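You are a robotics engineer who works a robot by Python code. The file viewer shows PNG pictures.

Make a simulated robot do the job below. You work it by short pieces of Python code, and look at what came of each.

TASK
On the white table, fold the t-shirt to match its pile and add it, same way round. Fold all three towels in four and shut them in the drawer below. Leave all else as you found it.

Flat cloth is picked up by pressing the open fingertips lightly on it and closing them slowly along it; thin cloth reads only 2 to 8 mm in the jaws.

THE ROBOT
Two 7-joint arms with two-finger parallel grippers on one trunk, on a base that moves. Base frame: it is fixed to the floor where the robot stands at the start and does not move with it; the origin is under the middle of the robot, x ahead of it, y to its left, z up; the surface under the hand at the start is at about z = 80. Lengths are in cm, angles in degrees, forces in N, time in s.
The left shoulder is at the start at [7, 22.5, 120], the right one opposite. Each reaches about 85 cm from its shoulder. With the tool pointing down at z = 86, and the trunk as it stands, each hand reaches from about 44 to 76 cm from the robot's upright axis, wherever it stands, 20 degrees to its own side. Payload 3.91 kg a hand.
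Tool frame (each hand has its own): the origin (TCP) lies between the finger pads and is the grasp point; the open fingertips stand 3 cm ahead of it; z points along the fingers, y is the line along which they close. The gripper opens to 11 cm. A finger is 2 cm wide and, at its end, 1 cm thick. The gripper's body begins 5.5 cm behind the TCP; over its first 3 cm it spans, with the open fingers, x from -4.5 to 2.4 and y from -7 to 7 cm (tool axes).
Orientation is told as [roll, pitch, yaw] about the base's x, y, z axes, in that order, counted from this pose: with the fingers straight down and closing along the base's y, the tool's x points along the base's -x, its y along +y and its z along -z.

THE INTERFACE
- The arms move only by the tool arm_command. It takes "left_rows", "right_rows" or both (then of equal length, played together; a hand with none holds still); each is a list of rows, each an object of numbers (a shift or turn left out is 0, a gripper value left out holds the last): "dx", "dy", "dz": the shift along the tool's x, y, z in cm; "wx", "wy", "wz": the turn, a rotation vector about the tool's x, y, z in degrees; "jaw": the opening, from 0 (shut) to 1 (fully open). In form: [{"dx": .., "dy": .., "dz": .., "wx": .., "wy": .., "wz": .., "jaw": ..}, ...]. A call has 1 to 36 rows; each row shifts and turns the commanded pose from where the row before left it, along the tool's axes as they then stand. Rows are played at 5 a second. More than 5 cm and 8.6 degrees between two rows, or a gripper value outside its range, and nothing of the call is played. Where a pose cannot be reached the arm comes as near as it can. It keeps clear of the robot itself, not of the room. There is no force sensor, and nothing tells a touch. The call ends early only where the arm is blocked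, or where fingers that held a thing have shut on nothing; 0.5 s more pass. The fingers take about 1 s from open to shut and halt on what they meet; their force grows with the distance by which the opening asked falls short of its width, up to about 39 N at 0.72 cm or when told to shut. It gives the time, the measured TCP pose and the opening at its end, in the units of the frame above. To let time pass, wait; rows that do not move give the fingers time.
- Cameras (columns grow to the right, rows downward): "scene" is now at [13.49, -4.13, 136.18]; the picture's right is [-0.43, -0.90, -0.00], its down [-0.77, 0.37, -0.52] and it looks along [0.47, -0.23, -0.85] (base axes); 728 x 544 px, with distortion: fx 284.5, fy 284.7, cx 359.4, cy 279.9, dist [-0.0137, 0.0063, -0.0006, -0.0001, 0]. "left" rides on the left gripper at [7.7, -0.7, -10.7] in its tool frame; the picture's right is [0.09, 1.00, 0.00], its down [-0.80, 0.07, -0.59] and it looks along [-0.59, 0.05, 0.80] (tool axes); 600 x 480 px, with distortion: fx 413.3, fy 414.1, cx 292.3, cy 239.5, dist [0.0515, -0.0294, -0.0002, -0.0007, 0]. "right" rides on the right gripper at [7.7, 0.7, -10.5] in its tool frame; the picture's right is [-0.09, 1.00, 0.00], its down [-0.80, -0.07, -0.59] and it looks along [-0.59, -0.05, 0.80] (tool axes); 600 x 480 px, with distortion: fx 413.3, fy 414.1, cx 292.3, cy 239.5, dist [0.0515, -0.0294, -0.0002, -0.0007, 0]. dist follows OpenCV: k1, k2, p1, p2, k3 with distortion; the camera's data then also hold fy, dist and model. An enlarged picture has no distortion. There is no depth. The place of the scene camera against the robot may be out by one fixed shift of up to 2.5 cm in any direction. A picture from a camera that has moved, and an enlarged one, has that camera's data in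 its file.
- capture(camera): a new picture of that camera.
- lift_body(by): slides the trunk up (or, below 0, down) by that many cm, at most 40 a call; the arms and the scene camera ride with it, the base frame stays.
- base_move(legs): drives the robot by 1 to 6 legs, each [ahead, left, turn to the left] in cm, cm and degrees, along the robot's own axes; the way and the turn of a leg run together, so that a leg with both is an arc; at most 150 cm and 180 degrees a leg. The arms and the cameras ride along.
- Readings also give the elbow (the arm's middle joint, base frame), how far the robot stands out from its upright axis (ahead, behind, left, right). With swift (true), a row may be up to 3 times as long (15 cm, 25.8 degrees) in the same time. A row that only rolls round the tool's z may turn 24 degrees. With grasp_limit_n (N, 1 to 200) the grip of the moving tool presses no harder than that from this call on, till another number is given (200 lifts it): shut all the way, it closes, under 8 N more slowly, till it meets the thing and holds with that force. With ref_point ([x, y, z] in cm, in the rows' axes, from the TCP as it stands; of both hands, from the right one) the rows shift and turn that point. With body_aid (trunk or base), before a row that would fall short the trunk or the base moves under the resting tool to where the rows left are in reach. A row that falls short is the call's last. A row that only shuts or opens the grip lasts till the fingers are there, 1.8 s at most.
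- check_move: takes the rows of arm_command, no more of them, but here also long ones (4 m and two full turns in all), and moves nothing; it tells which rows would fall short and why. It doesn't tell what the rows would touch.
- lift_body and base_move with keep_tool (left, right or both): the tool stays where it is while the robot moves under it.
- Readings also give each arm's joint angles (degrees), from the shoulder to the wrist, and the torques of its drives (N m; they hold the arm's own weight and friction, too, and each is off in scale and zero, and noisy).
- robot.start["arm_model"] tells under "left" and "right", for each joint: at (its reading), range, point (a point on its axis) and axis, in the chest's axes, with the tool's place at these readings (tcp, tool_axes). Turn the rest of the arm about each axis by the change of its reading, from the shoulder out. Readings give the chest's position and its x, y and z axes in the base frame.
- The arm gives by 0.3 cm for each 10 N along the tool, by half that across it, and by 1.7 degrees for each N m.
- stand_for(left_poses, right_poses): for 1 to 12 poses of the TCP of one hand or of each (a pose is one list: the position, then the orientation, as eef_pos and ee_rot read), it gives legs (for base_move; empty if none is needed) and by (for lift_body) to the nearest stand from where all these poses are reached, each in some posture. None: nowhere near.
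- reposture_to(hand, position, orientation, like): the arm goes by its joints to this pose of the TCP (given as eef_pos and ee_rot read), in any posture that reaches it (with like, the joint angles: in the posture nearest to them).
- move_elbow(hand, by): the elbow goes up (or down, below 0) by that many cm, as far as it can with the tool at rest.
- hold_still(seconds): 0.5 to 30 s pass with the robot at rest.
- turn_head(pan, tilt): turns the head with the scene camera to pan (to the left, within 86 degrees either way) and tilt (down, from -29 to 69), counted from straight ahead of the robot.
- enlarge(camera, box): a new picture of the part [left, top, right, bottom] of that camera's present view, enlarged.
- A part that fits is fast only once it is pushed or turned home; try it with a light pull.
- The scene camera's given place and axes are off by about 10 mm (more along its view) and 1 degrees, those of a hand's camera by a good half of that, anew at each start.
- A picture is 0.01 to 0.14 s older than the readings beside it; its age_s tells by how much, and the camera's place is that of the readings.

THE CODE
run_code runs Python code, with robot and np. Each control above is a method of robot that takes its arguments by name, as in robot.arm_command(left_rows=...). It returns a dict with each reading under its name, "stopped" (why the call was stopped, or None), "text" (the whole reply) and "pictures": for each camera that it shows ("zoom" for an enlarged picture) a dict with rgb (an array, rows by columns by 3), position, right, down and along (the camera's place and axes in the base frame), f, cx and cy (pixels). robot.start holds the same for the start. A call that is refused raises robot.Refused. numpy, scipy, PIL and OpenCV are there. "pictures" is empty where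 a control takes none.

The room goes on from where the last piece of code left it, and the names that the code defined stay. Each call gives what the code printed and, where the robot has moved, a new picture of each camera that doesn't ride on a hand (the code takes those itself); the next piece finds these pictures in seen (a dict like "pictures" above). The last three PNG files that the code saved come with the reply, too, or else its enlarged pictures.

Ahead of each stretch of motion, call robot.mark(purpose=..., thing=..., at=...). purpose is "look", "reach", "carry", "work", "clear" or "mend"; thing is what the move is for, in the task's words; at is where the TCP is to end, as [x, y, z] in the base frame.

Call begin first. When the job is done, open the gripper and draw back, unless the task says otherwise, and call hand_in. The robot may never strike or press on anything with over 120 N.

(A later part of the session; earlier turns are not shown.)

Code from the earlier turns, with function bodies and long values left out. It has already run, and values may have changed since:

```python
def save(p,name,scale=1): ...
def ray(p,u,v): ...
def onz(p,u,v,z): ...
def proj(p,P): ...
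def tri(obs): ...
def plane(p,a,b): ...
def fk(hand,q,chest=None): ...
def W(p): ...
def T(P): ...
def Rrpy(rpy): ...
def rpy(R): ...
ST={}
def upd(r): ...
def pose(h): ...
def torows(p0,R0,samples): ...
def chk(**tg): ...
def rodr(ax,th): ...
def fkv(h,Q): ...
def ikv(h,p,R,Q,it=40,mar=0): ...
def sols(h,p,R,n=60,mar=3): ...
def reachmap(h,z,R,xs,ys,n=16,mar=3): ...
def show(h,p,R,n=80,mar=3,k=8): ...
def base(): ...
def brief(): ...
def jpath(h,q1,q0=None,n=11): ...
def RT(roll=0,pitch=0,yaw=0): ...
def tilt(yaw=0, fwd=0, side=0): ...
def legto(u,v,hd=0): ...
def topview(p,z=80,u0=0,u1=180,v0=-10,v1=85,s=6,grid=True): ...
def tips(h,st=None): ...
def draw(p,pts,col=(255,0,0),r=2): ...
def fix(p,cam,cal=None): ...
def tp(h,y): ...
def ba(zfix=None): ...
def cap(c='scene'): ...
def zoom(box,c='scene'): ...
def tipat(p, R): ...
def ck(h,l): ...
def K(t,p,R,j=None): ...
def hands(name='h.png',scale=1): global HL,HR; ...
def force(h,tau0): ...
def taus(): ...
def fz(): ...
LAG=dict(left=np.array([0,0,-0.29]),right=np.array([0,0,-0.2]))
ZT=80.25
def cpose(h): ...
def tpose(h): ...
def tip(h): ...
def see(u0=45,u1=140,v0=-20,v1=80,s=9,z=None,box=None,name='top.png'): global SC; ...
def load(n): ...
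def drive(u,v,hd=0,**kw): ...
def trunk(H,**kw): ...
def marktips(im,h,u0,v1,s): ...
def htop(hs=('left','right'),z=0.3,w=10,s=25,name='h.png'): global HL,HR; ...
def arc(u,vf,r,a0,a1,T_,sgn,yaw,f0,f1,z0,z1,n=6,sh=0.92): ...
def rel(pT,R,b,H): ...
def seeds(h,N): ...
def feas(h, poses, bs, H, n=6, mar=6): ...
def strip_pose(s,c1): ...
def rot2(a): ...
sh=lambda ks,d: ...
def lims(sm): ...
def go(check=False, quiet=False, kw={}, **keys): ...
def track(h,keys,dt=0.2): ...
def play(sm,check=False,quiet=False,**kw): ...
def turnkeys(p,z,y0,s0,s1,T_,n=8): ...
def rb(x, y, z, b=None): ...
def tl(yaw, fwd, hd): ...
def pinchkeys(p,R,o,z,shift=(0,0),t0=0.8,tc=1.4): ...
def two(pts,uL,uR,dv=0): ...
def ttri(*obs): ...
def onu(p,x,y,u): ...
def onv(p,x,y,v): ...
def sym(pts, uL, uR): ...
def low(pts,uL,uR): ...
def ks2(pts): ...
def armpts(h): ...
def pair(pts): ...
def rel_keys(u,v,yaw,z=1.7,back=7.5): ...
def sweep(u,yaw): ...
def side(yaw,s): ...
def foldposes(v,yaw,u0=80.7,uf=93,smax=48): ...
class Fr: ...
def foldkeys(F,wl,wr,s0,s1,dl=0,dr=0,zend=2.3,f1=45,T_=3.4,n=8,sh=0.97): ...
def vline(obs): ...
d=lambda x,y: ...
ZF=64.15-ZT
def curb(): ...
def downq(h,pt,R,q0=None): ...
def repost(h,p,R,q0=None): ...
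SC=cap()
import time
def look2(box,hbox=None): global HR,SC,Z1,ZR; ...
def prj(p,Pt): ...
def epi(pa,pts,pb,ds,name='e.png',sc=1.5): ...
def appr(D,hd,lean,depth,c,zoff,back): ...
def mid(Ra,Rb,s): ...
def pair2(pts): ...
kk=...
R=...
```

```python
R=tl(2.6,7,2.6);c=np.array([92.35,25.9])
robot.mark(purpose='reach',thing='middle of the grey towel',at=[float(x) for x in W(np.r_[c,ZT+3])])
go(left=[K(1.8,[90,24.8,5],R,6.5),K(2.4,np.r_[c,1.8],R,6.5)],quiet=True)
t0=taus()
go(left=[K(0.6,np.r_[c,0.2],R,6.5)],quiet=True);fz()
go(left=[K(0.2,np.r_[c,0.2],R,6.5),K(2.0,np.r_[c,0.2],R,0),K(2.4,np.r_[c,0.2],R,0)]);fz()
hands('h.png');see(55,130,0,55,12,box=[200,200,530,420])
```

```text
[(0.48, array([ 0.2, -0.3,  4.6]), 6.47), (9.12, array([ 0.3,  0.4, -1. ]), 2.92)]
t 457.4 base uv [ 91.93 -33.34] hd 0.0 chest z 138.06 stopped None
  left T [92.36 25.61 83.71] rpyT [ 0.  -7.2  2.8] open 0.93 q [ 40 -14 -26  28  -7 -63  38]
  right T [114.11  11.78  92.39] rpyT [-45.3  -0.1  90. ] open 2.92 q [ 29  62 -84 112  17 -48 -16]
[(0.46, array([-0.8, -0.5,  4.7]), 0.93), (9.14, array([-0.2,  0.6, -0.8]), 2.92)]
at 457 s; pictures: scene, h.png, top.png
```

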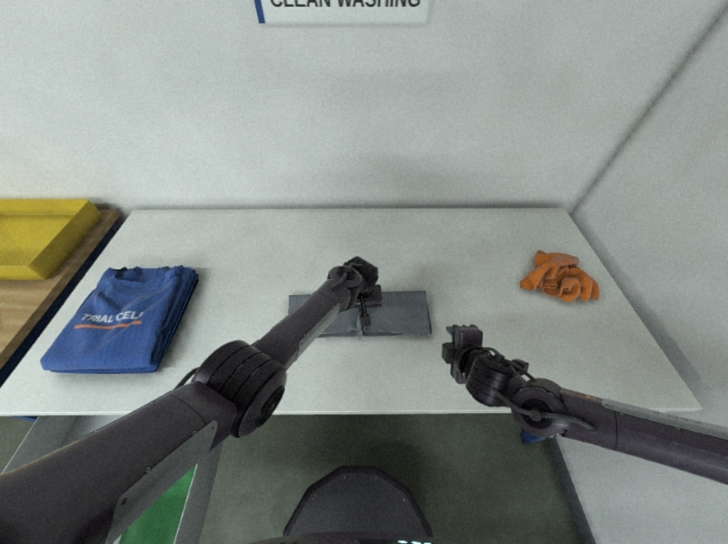

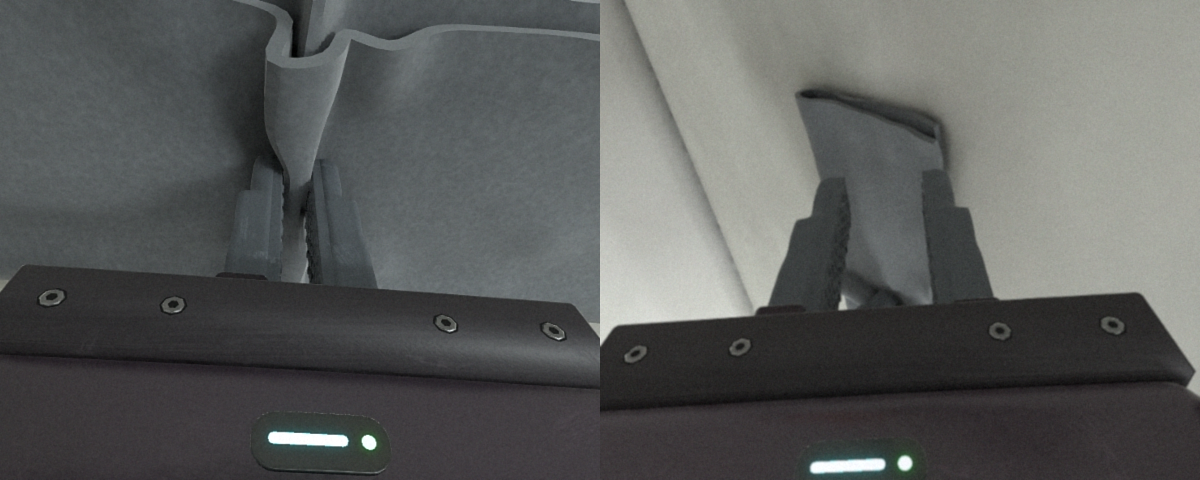

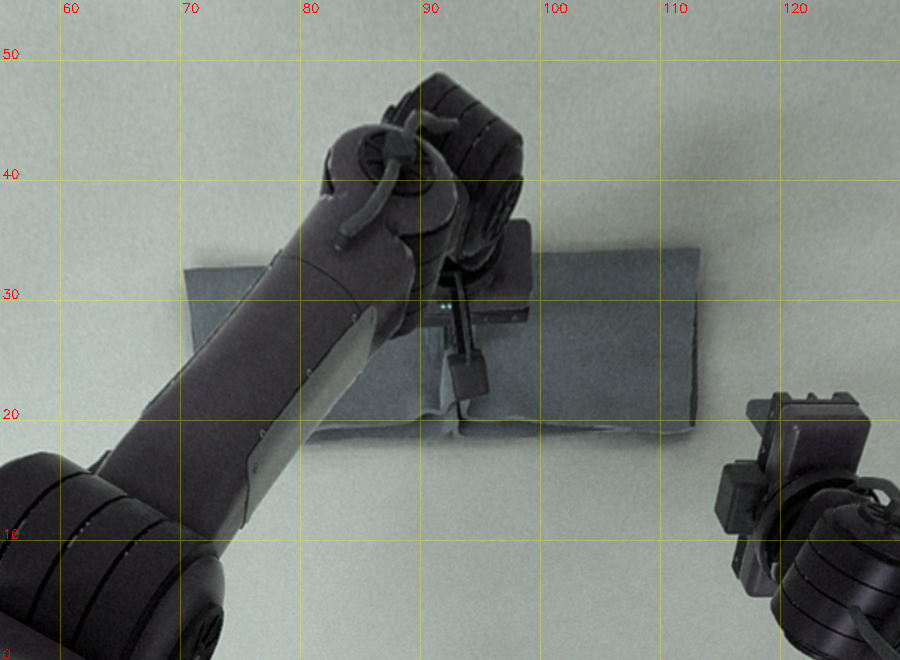

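```python
robot.mark(purpose='carry',thing='grey towel',at=[float(x) for x in W(np.array([26,-10,ZT-15]))])
kk=dict(left=[K(1.0,[92.3,25.7,8],R,0),K(2.4,[91.5,24.5,22],tl(0,14,0),0),K(4.6,[74,14,24],tilt(-90,14),0)],right=[(2.4,None,None,None),K(4.6,[115,20,18],tilt(90,35),3)])
print(go(check=True,**kk)[:300])
go(**kk);time.sleep(1)
hands('h.png');save(zoom([200,200,420,400]),'z.png')
```

```text
n 26: every row is in reach
t 464.1 base uv [ 91.93 -33.34] hd 0.0 chest z 137.98 stopped None
  left T [ 73.93  13.15 107.34] rpyT [ 13.8   0.2 -89.9] open 0.78 q [ 103   46 -115  115  -67  -12   68]
  right T [114.91  18.34 100.64] rpyT [-34.9  -0.1  90.2] open 2.92 q [ 41  60 -62 111 -45 -46  20]
at 466 s; pictures: scene, h.png, z.png
```

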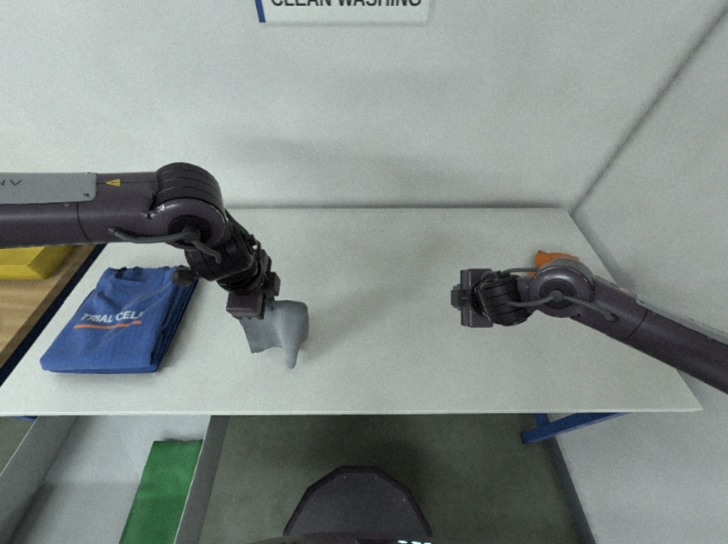

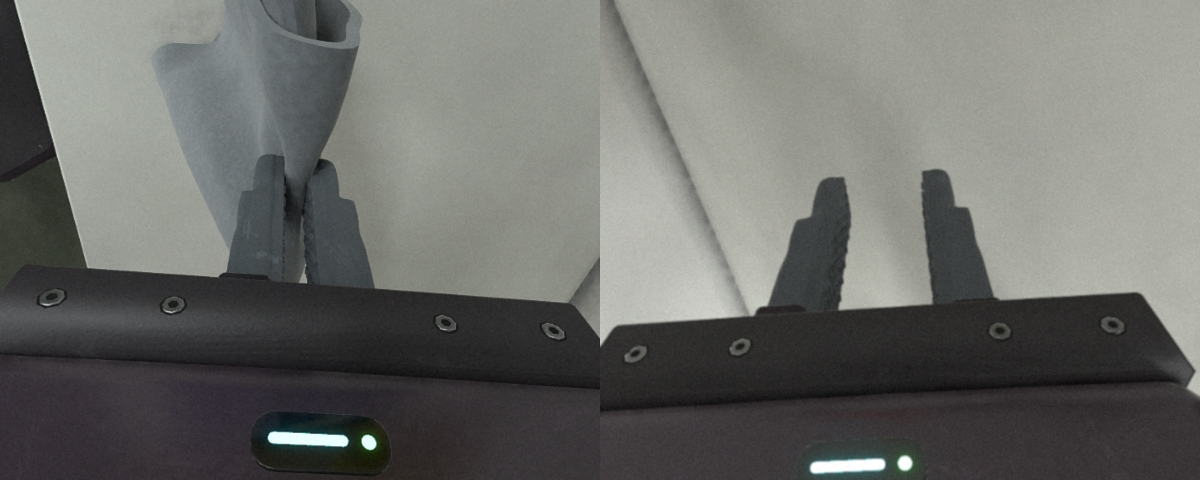

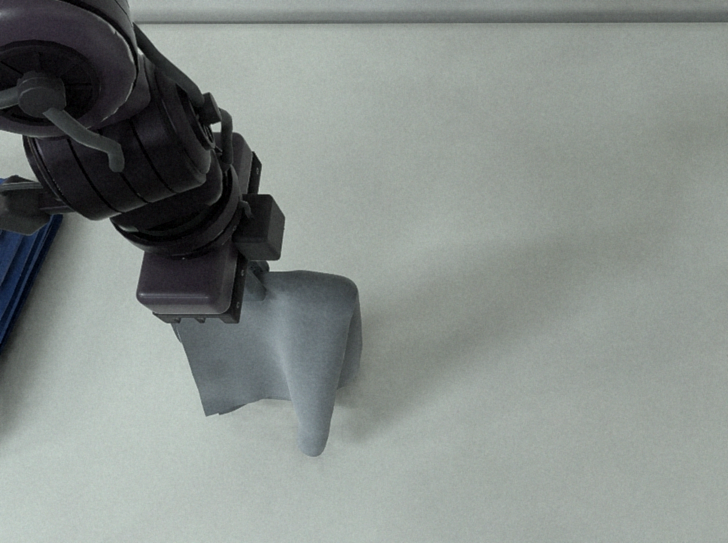

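```python
print(armpts('left'))
r=upd(robot.base_move(legs=[[-12,13,0],[-6.5,28.5,0]]))
for h in LAG: LAG[h]=np.zeros(3)
brief();print(ZF)
hands('h.png');see(0,70,-45,15,13,z=ZT+ZF)
```

```text
[[ 49.  -4. 142.]
 [ 73.   8. 133.]
 [ 74.   8. 126.]
 [ 74.  10. 121.]]
t 469.5 base uv [ 50.42 -51.61] hd -0.3 chest z 137.99 stopped None
  left T [ 32.36  -5.03 107.34] rpyT [ 13.7   0.1 -90.3] open 0.78 q [ 103   46 -115  115  -67  -12   67]
  right T [ 73.4    0.02 100.66] rpyT [-34.9  -0.1  90.1] open 2.92 q [ 41  60 -62 111 -45 -46  20]
-16.099999999999994
at 470 s; pictures: scene, h.png, top.png
```

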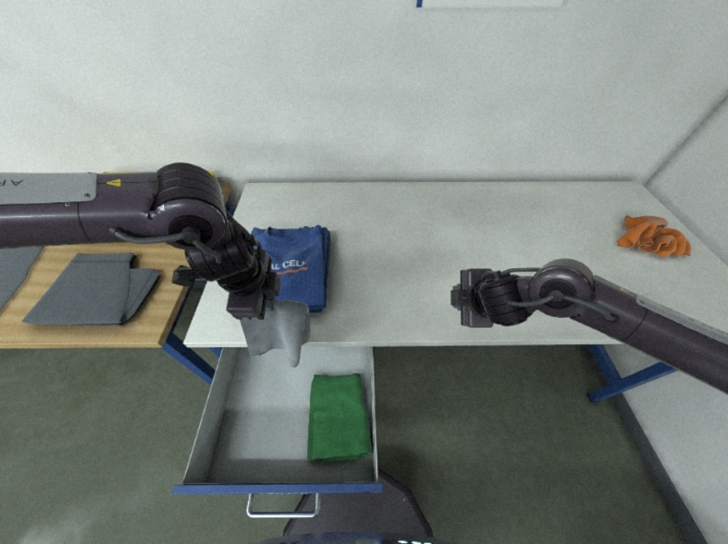

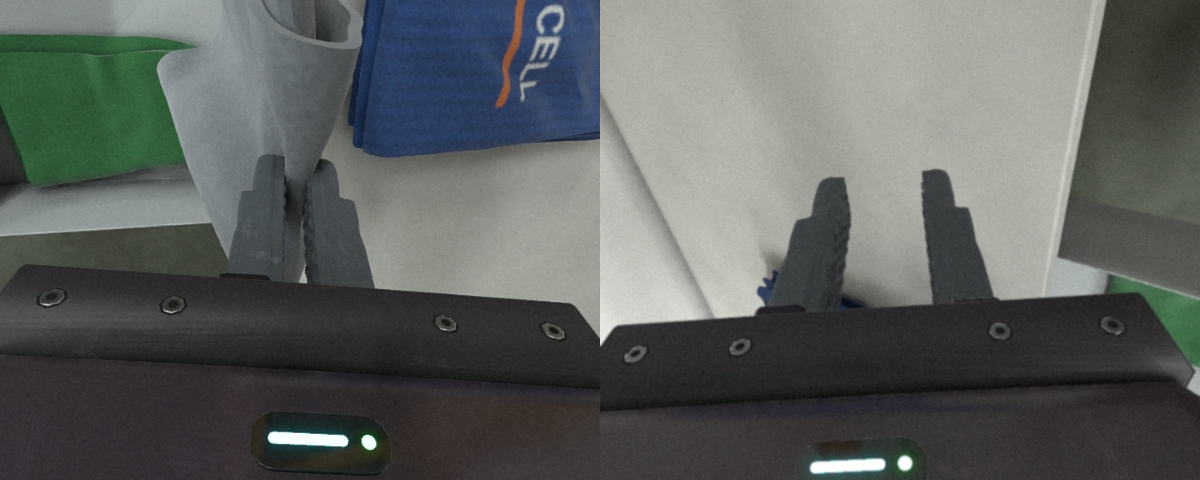

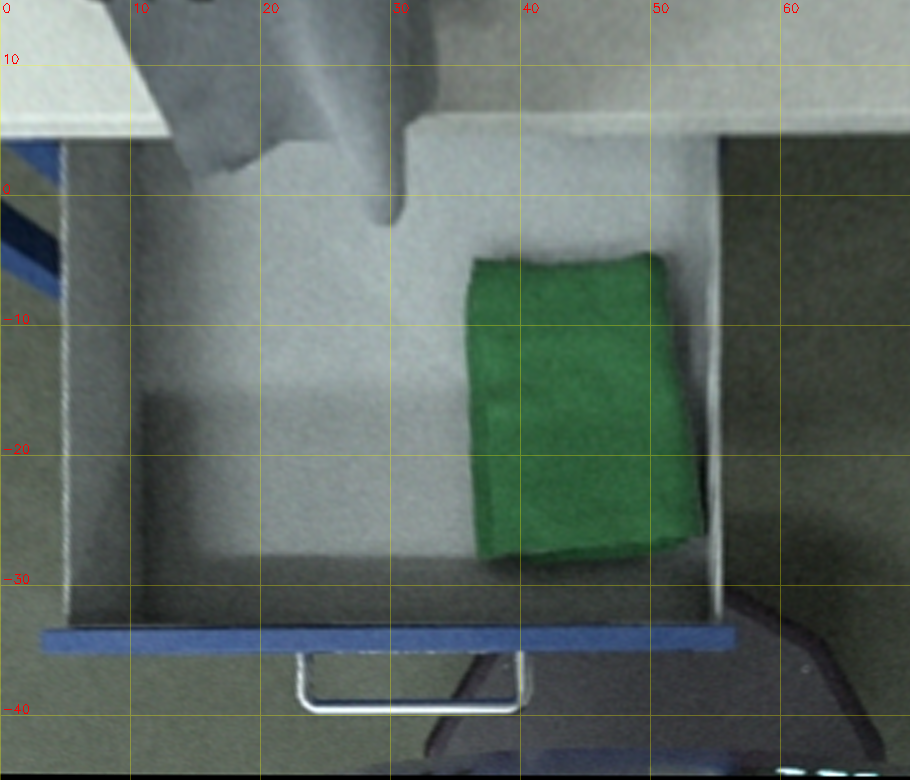

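```python
U=24.5
ks=[K(1.3,[27,-17,21],tilt(-90,8),0),K(2.4,[U,-26.5,13],tilt(-90,0),0),K(3.2,[U,-29,7.8],tilt(-90,-4),0),K(3.9,[U,-25,3.9],tilt(-90,-8),0),K(4.9,[U,-16.5,-4.4],tilt(-90,-6),0),K(6.2,[U,-9.8,-12.2],tilt(-90,3),0)]
tx=go(check=True,left=ks+[K(7,[U,-8.5,-15.2],tilt(-90,8),0)]);print(tx[:400])
if 'short' not in tx:
    go(left=ks);hands('h.png');save(zoom([170,330,400,500]),'z.png')
```

```text
n 35: every row is in reach
t 477.9 base uv [ 50.43 -51.6 ] hd -0.4 chest z 137.99 stopped None
  left T [24.54 -9.93 71.01] rpyT [  2.8  -0.1 -90.1] open 0.75 q [  53   31 -119   60  -31   -8   34]
  right T [ 73.48   0.02 100.64] rpyT [-34.9  -0.1  90. ] open 2.92 q [ 41  60 -62 111 -45 -46  20]
at 478 s; pictures: scene, h.png, z.png
```

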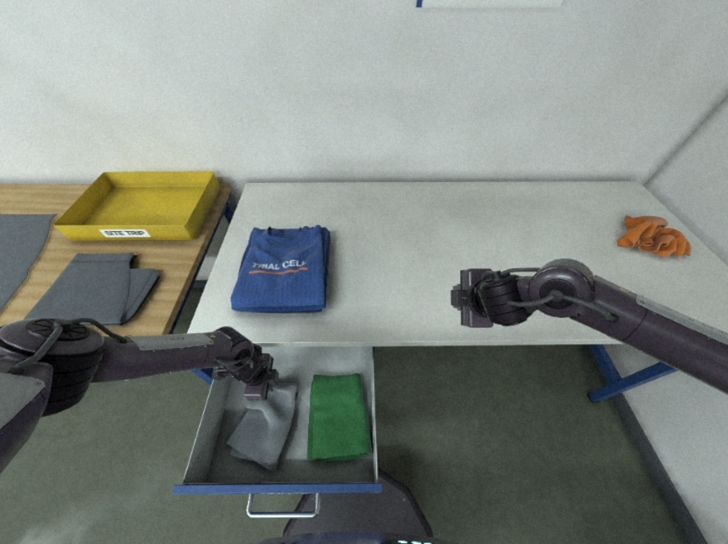

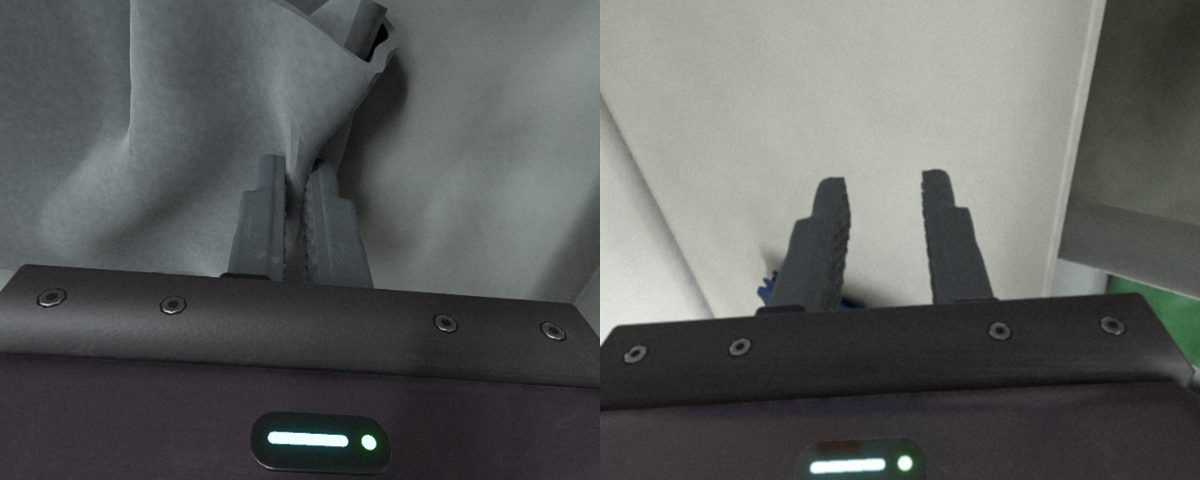

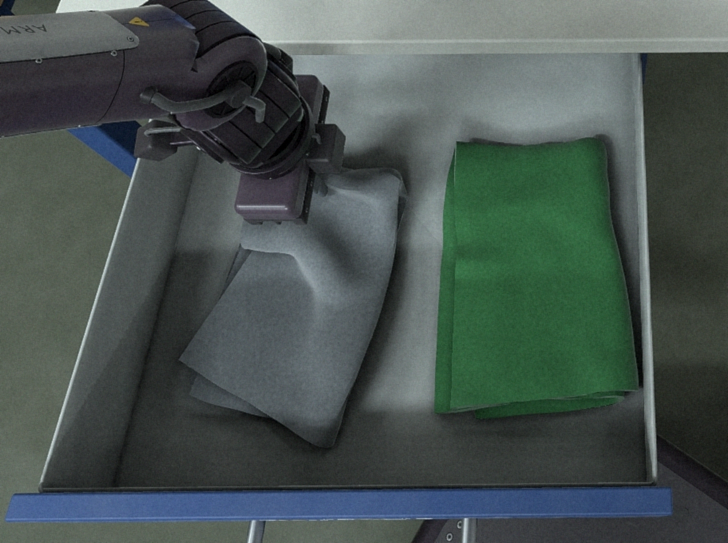

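```python
def seeg(u0,u1,v0,v1,s,z,box,g=0.6,name='top.png'):
    global SC
    SC=zoom(box);p=dict(SC);p['rgb']=(255*(SC['rgb']/255.)**g).astype(np.uint8)
    save(topview(p,z,u0,u1,v0,v1,s),name)
seeg(5,45,-38,2,22,ZT+ZF+0.8,[190,350,340,490])
```

```text
at 478 s; pictures: top.png
```

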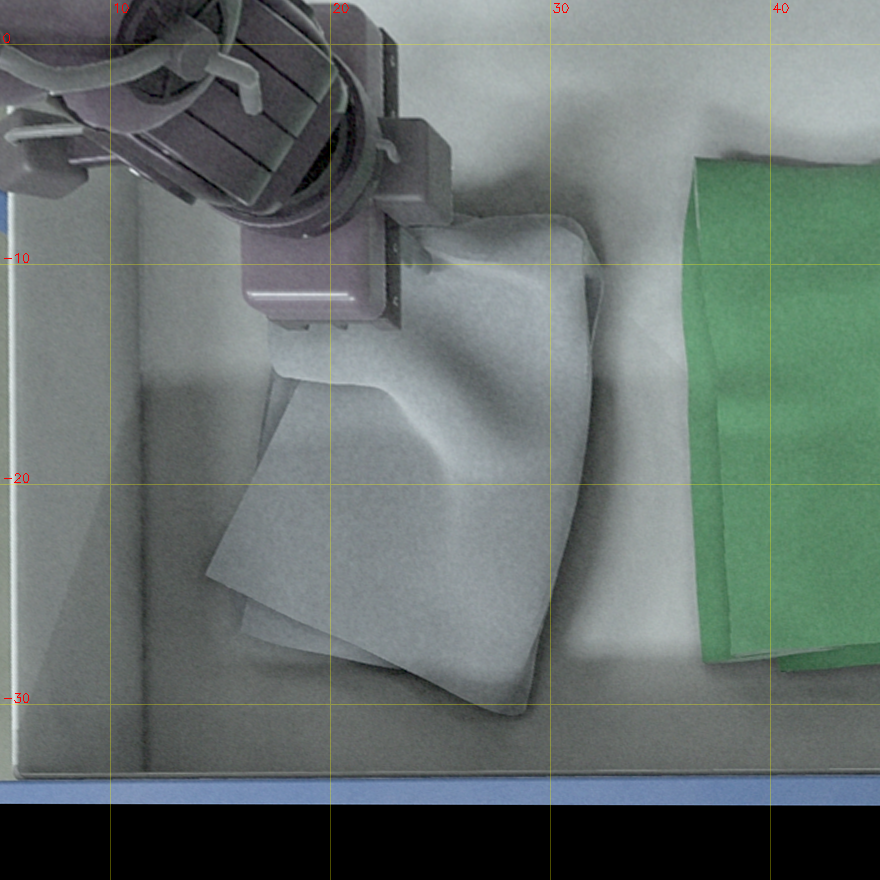

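```python
robot.mark(purpose='mend',thing='grey towel, lay it straight',at=[float(x) for x in W(np.array([26,-8.5,ZT-15]))])
U=26
ks=[K(1.2,[25.5,-16,-3.5],tilt(-90,0,6),0),K(2.4,[U,-22,6],tilt(-90,0,11),0),K(3.2,[U,-24,10],tilt(-90,0,12),0)]
go(left=ks);time.sleep(1.5)
hands('h.png');Z1=zoom([150,330,370,510]);save((255*(Z1['rgb']/255.)**0.6).astype(np.uint8),'z.png')
```

```text
t 481.9 base uv [ 50.43 -51.6 ] hd -0.4 chest z 137.99 stopped None
  left T [ 25.49 -24.06  93.13] rpyT [  0.2 -11.8 -89.9] open 0.75 q [  73   77 -118  125  -45  -18   37]
  right T [ 73.4    0.02 100.67] rpyT [-34.9  -0.1  90.1] open 2.92 q [ 41  60 -62 111 -45 -46  20]
at 484 s; pictures: scene, h.png, z.png
```

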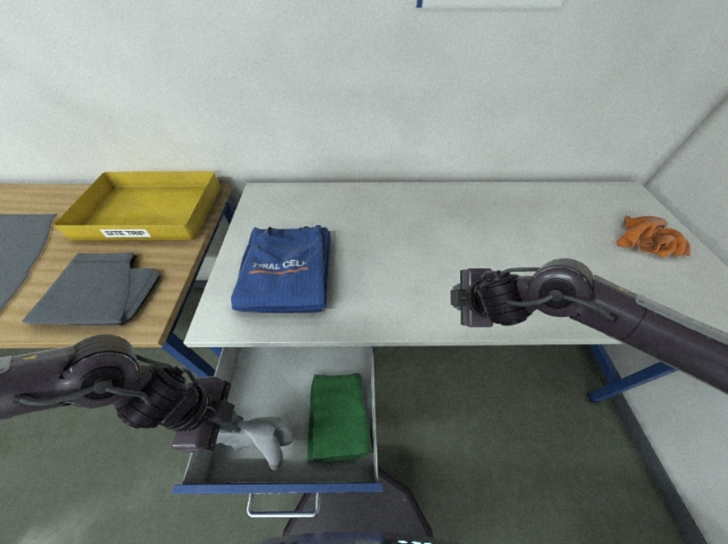

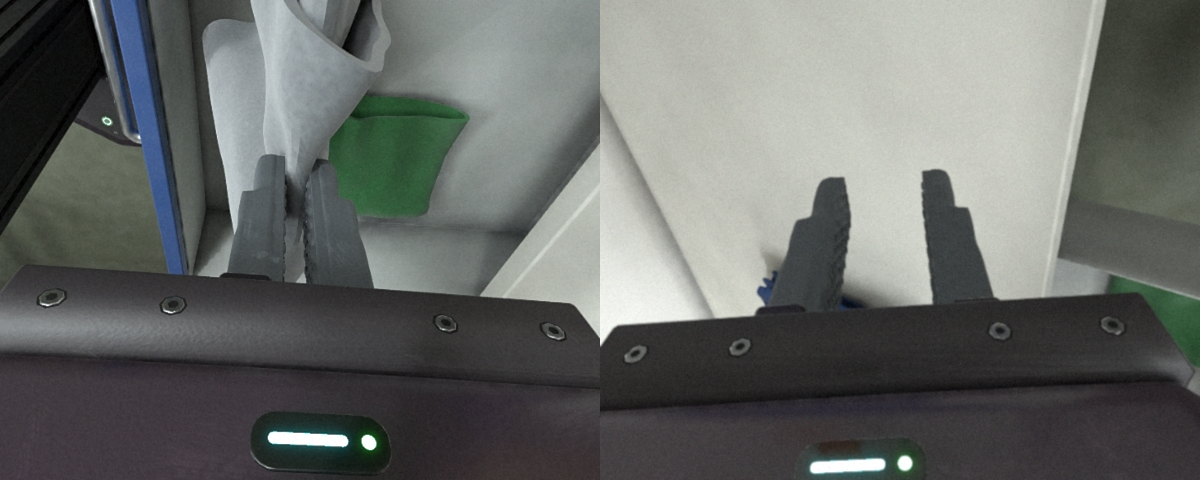

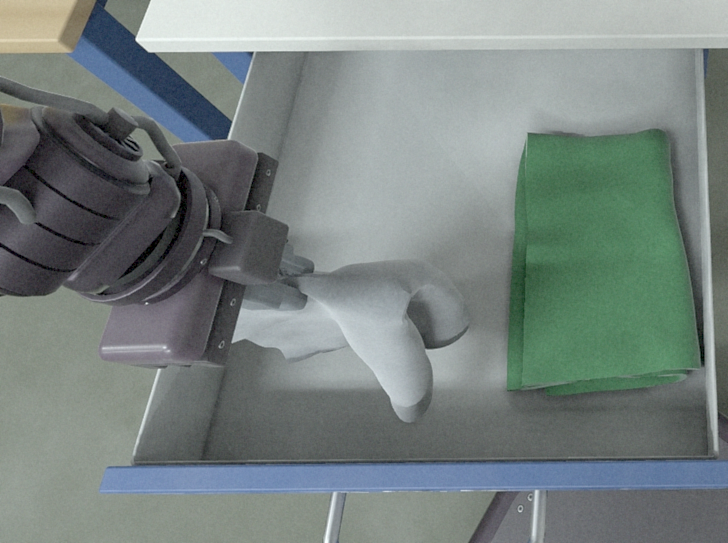

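```python
Rs=lambda f:tilt(-90,f,7)
ks=[K(0.9,[29.5,-26.5,8.3],Rs(0),0),K(2.2,[25.3,-32,7.2],Rs(-3),0)]
k2=[K(0.5,[25.3,-31.6,5.6],Rs(-5),0),K(1.2,[25.4,-27.5,2.3],Rs(-8),0),K(2.3,[25.5,-19,-5.5],Rs(-8),0),K(3.5,[25.5,-11.5,-12.3],Rs(0),0)]
tx=go(check=True,left=ks+[(k[0]+2.2,)+k[1:] for k in k2]);print(tx[:400])
if 'short' not in tx:
    go(left=ks);hands('h.png');Z1=zoom([150,350,370,530]);save((255*(Z1['rgb']/255.)**0.6).astype(np.uint8),'z.png')
```

```text
n 29: every row is in reach
t 487.4 base uv [ 50.43 -51.6 ] hd -0.4 chest z 138.05 stopped None
  left T [ 24.95 -31.86  90.45] rpyT [ -2.7  -7.1 -90.1] open 0.75 q [  66   78 -125  129  -39  -29   34]
  right T [ 73.42   0.03 100.66] rpyT [-34.9  -0.1  90. ] open 2.92 q [ 41  60 -62 111 -45 -46  20]
at 488 s; pictures: scene, h.png, z.png
```

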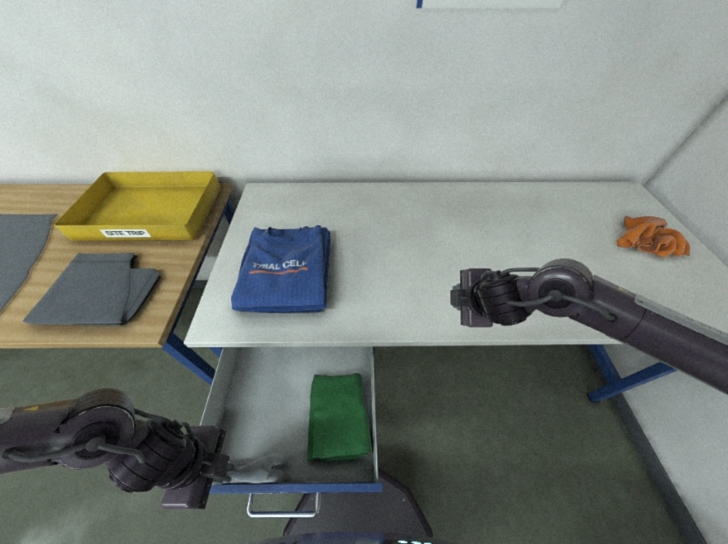

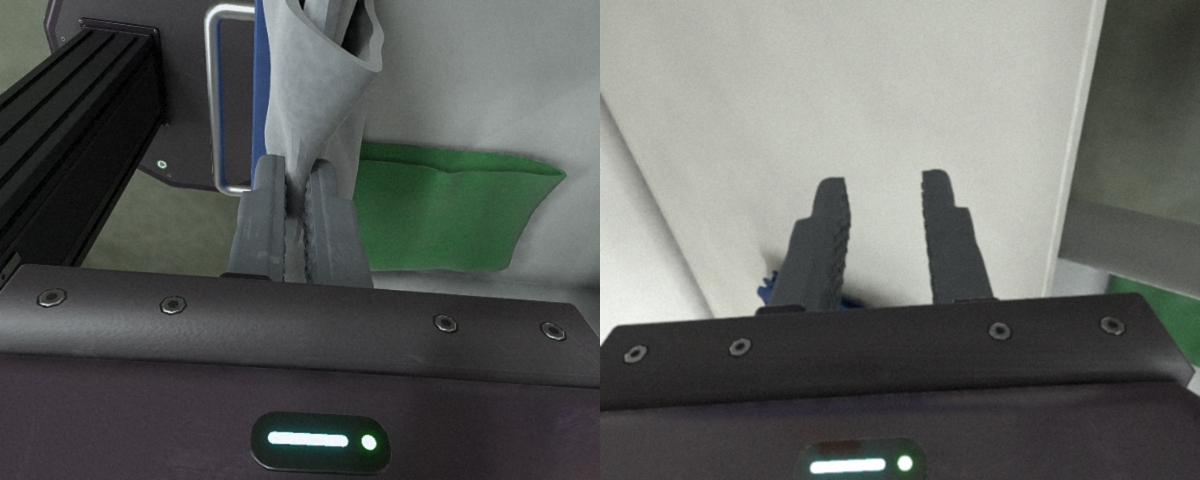

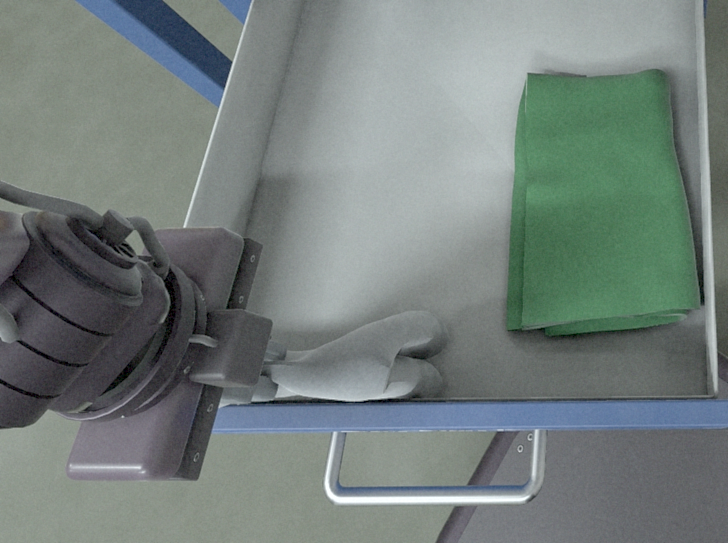

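```python
go(left=k2);hands('h.png');seeg(5,45,-38,2,22,ZT+ZF+0.8,[190,350,340,490])
```

```text
t 492.5 base uv [ 50.43 -51.6 ] hd -0.4 chest z 138.04 stopped None
  left T [ 25.14 -11.61  70.78] rpyT [ -0.6  -6.9 -90.2] open 0.72 q [  51   33 -116   59  -31   -1   30]
  right T [ 73.47   0.02 100.64] rpyT [-34.9  -0.1  90.1] open 2.92 q [ 41  60 -62 111 -45 -46  20]
at 492 s; pictures: scene, h.png, top.png
```

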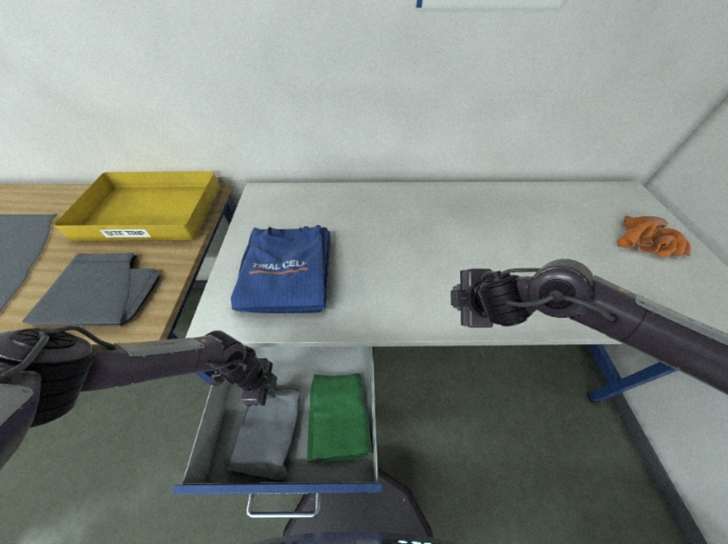

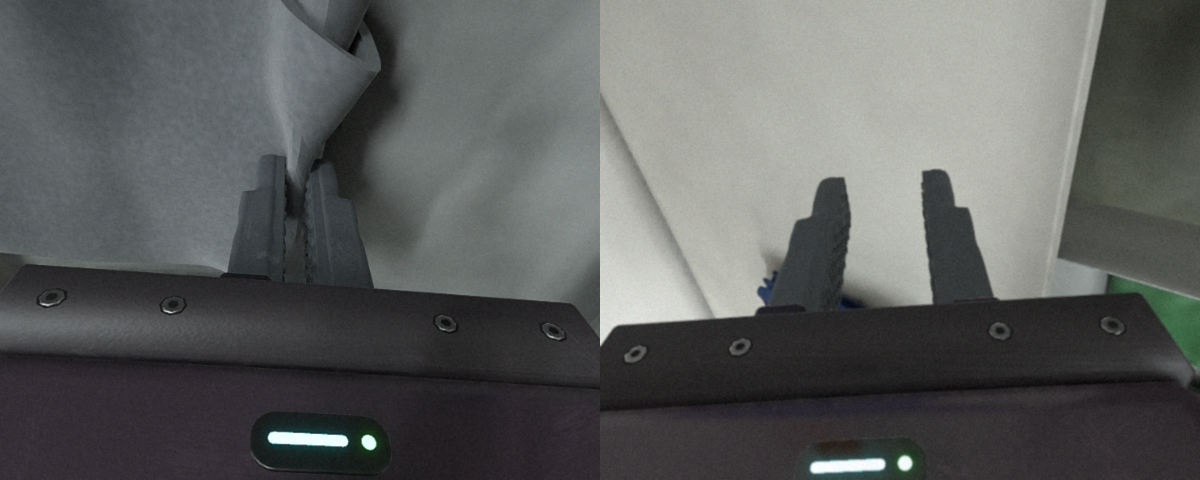

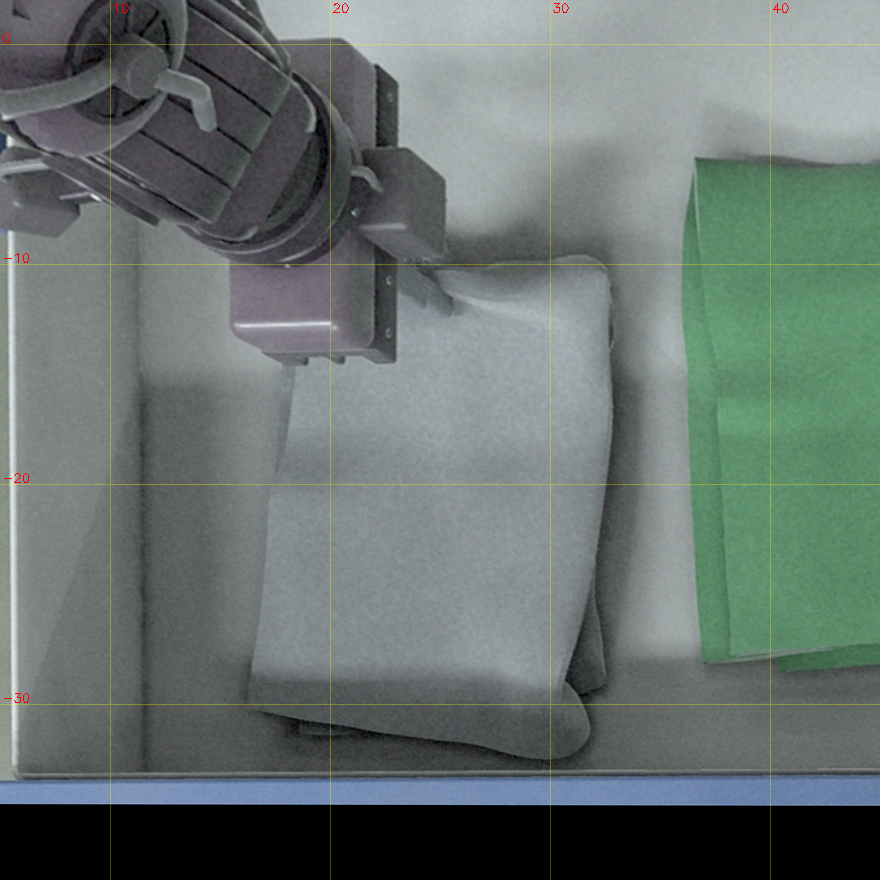

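```python
go(left=[K(1.0,[25.7,-8.8,ZF+2.0],Rs(7),0)],quiet=True)
robot.mark(purpose='clear',thing='grey towel',at=[float(x) for x in W(np.array([30,-14,ZT+8]))])
go(left=[K(0.9,[25.7,-8.4,ZF+2.4],Rs(9),3.6),K(1.6,[25.7,-8.8,ZF+7],Rs(10),5),K(2.8,[26,-11,8],tilt(-90,14,4),5)])
hands('h.png');seeg(5,45,-38,2,22,ZT+ZF+0.8,[190,350,340,490])
```

```text
t 497.1 base uv [ 50.43 -51.6 ] hd -0.4 chest z 138.03 stopped None
  left T [ 25.71 -11.84  91.11] rpyT [ 14.   -4.2 -89.6] open 5.03 q [  70   63 -112  112  -40  -28   38]
  right T [ 73.45   0.02 100.65] rpyT [-34.9  -0.1  90. ] open 2.92 q [ 41  60 -62 111 -45 -46  20]
at 497 s; pictures: scene, h.png, top.png
```

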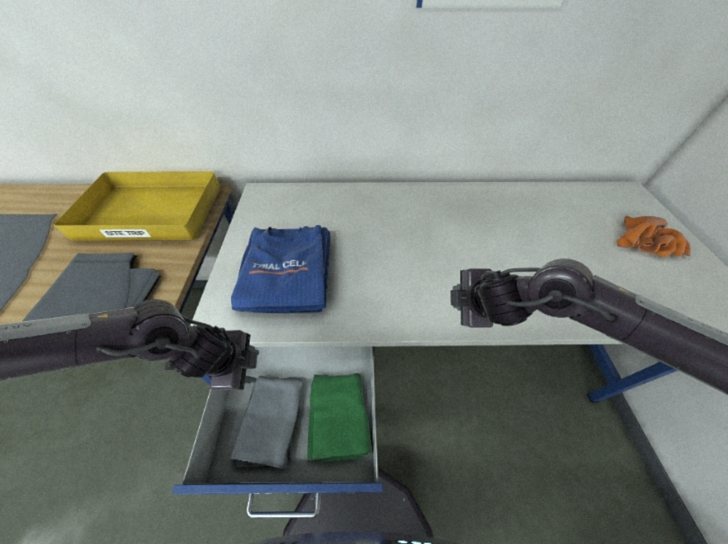

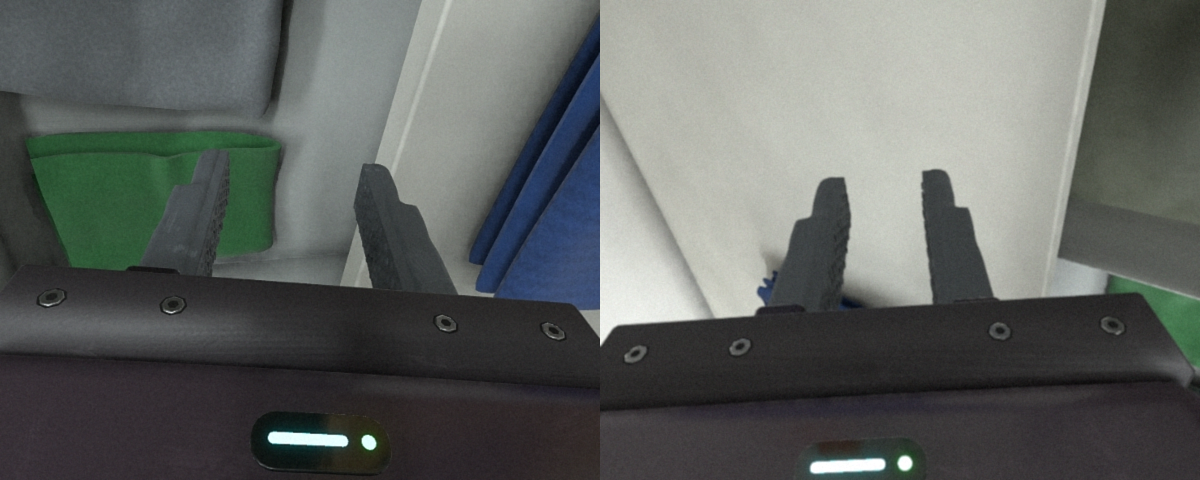

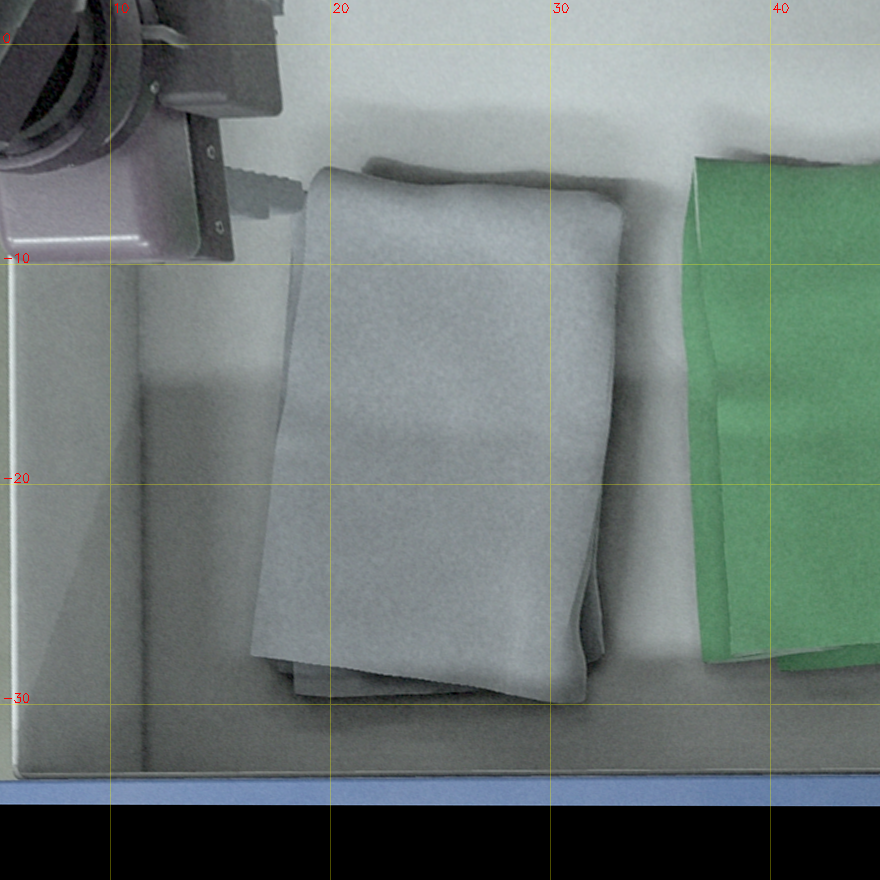

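```python
print(armpts('right'),armpts('left'));print([k for k in ST.keys()])
Z1=zoom([600,195,710,275]);save(Z1,'z.png')
```

```text
[[ 98. -33. 126.]
 [ 78. -13. 122.]
 [ 73. -11. 116.]
 [ 73.  -8. 112.]] [[  2. -30. 132.]
 [ 21. -16. 116.]
 [ 24. -17. 110.]
 [ 25. -15. 104.]]
['stopped', 't', 'left_eef_pos', 'left_ee_rot', 'left_opening', 'left_joint angles', 'left_joint torques', 'left_elbow', 'right_eef_pos', 'right_ee_rot', 'right_opening', 'right_joint angles', 'right_joint torques', 'right_elbow', 'trunk travel left (down, up)', 'robot x, y, heading', 'stands out', 'chest position', 'chest axes', 'head pan, tilt', 'arm_model', 'taken', "left joints allow a turn about the tool's z of", "right joints allow a turn about the tool's z of", 'left hand out of reach, approached as far as the arm can']
at 497 s; pictures: z.png
```

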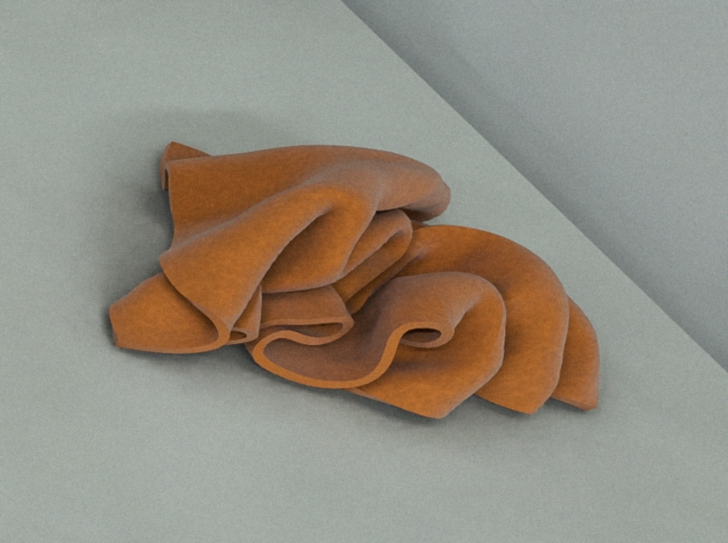

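```python
robot.mark(purpose='reach',thing='orange towel',at=[float(x) for x in W(np.array([160,44,ZT+17]))])
kk=dict(left=[K(2.2,rb(52,14,19),tilt(-70,38),5)],right=[K(2.2,rb(55,-40,15),tilt(90,10),3.6)])
print(go(check=True,**kk)[:300])
go(**kk);print(armpts('right'),armpts('left'),ST['stands out'])
```

```text
n 11: every row is in reach
t 499.8 base uv [ 50.43 -51.6 ] hd -0.4 chest z 137.9 stopped None
  left T [ 36.94  -1.44 101.69] rpyT [ 36.5 -12.2 -74.3] open 5.03 q [  74   46 -101  114  -49  -52   72]
  right T [90.85  2.57 98.23] rpyT [-10.2  -0.2  90.2] open 3.52 q [ 52  57 -58  74 -72 -19   6]
[[ 97. -30. 128.]
 [ 93.  -2. 124.]
 [ 91.  -1. 117.]
 [ 91.  -0. 112.]] [[  8. -23. 131.]
 [ 33. -13. 123.]
 [ 37. -14. 117.]
 [ 37. -10. 112.]] [59.0, 26.0, 49.0, 54.0]
at 500 s; pictures: scene
```

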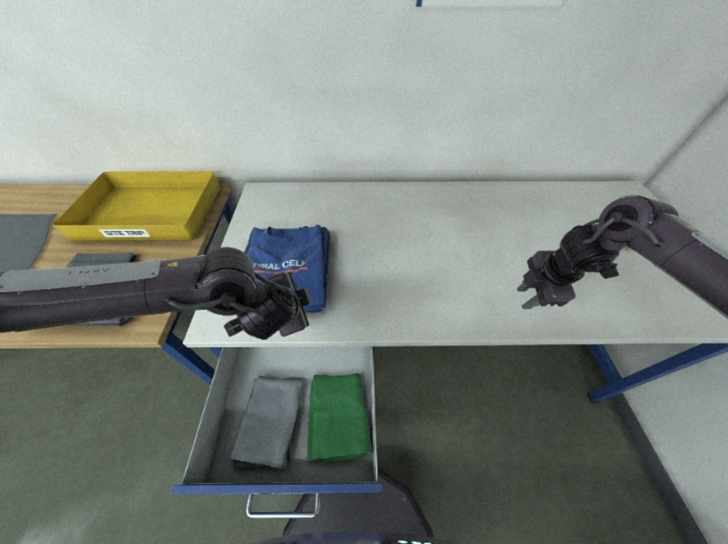

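```python
r=upd(robot.base_move(legs=[[2,-28,0],[39.2,-43.2,0.4]]))
for h in LAG: LAG[h]=np.zeros(3)
brief()
see(130,180,20,65,18,box=[400,260,570,400]);Z1=SC;save(Z1,'z.png');hands('h.png')
```

```text
t 505.4 base uv [121.35 -10.53] hd 0.1 chest z 137.9 stopped None
  left T [108.05  39.61 101.62] rpyT [ 36.5 -12.2 -73.9] open 5.03 q [  74   46 -101  114  -49  -52   71]
  right T [161.92  44.01  98.18] rpyT [-10.2  -0.2  90.6] open 3.52 q [ 52  57 -58  74 -72 -19   6]
at 505 s; pictures: scene, top.png, z.png, h.png
```

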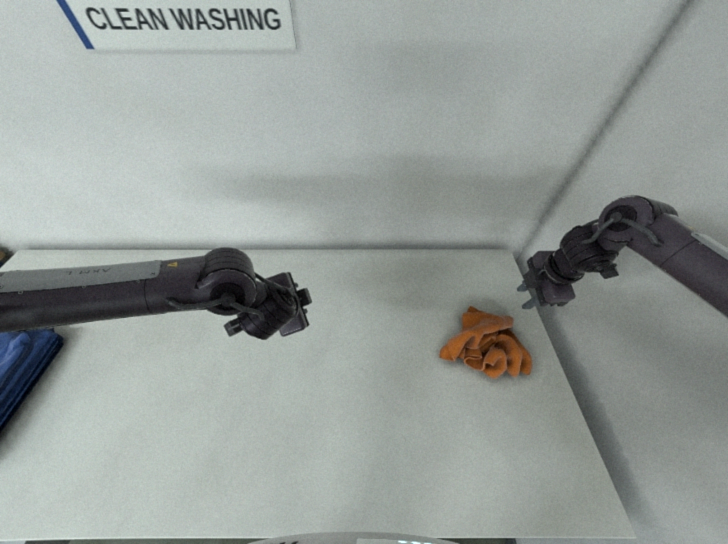

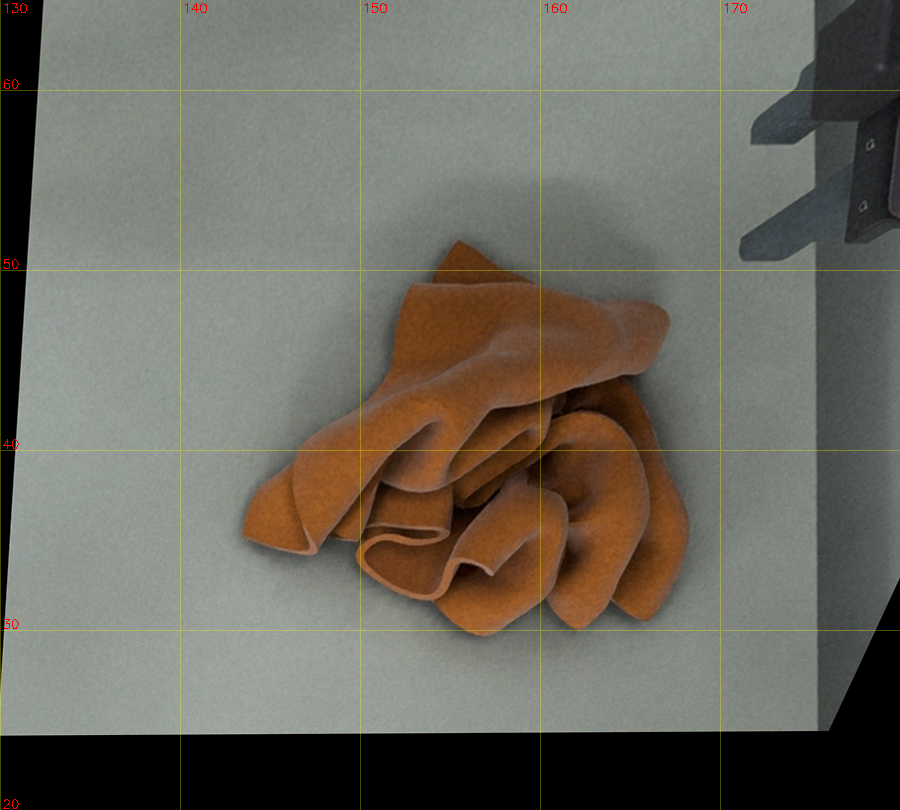

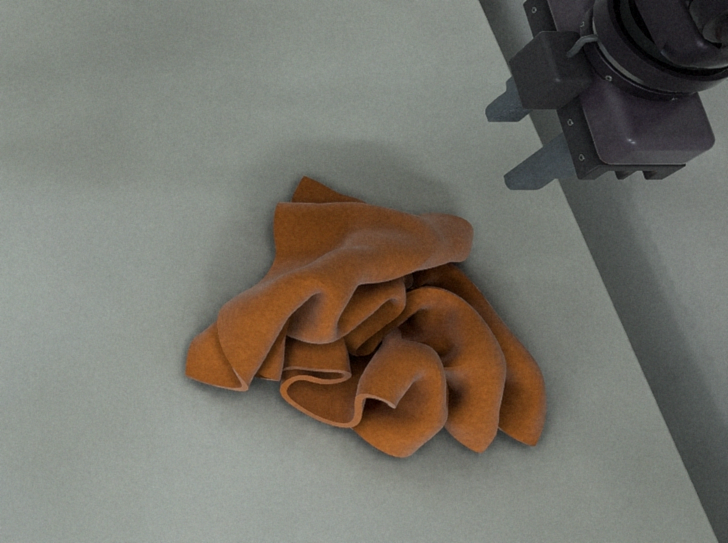

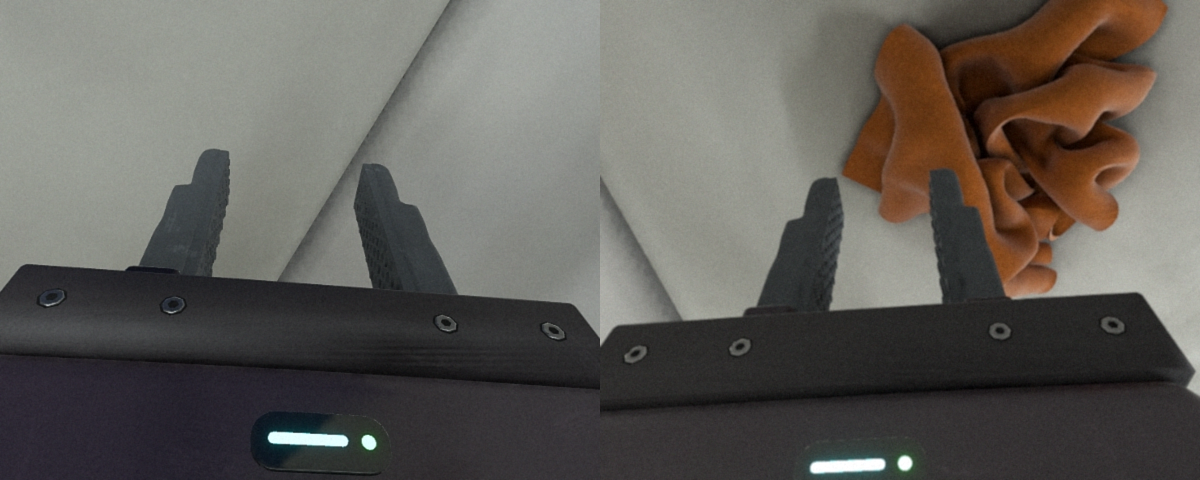

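```python
gam=lambda p,g=0.7:(255*(p['rgb']/255.)**g).astype(np.uint8)
Z1=zoom([432,300,540,384]);save(gam(Z1),'z.png',1.5)
ZR=zoom([220,0,600,300],'right');save(gam(ZR),'h.png',1.6)
```

```text
at 505 s; pictures: z.png, h.png
```

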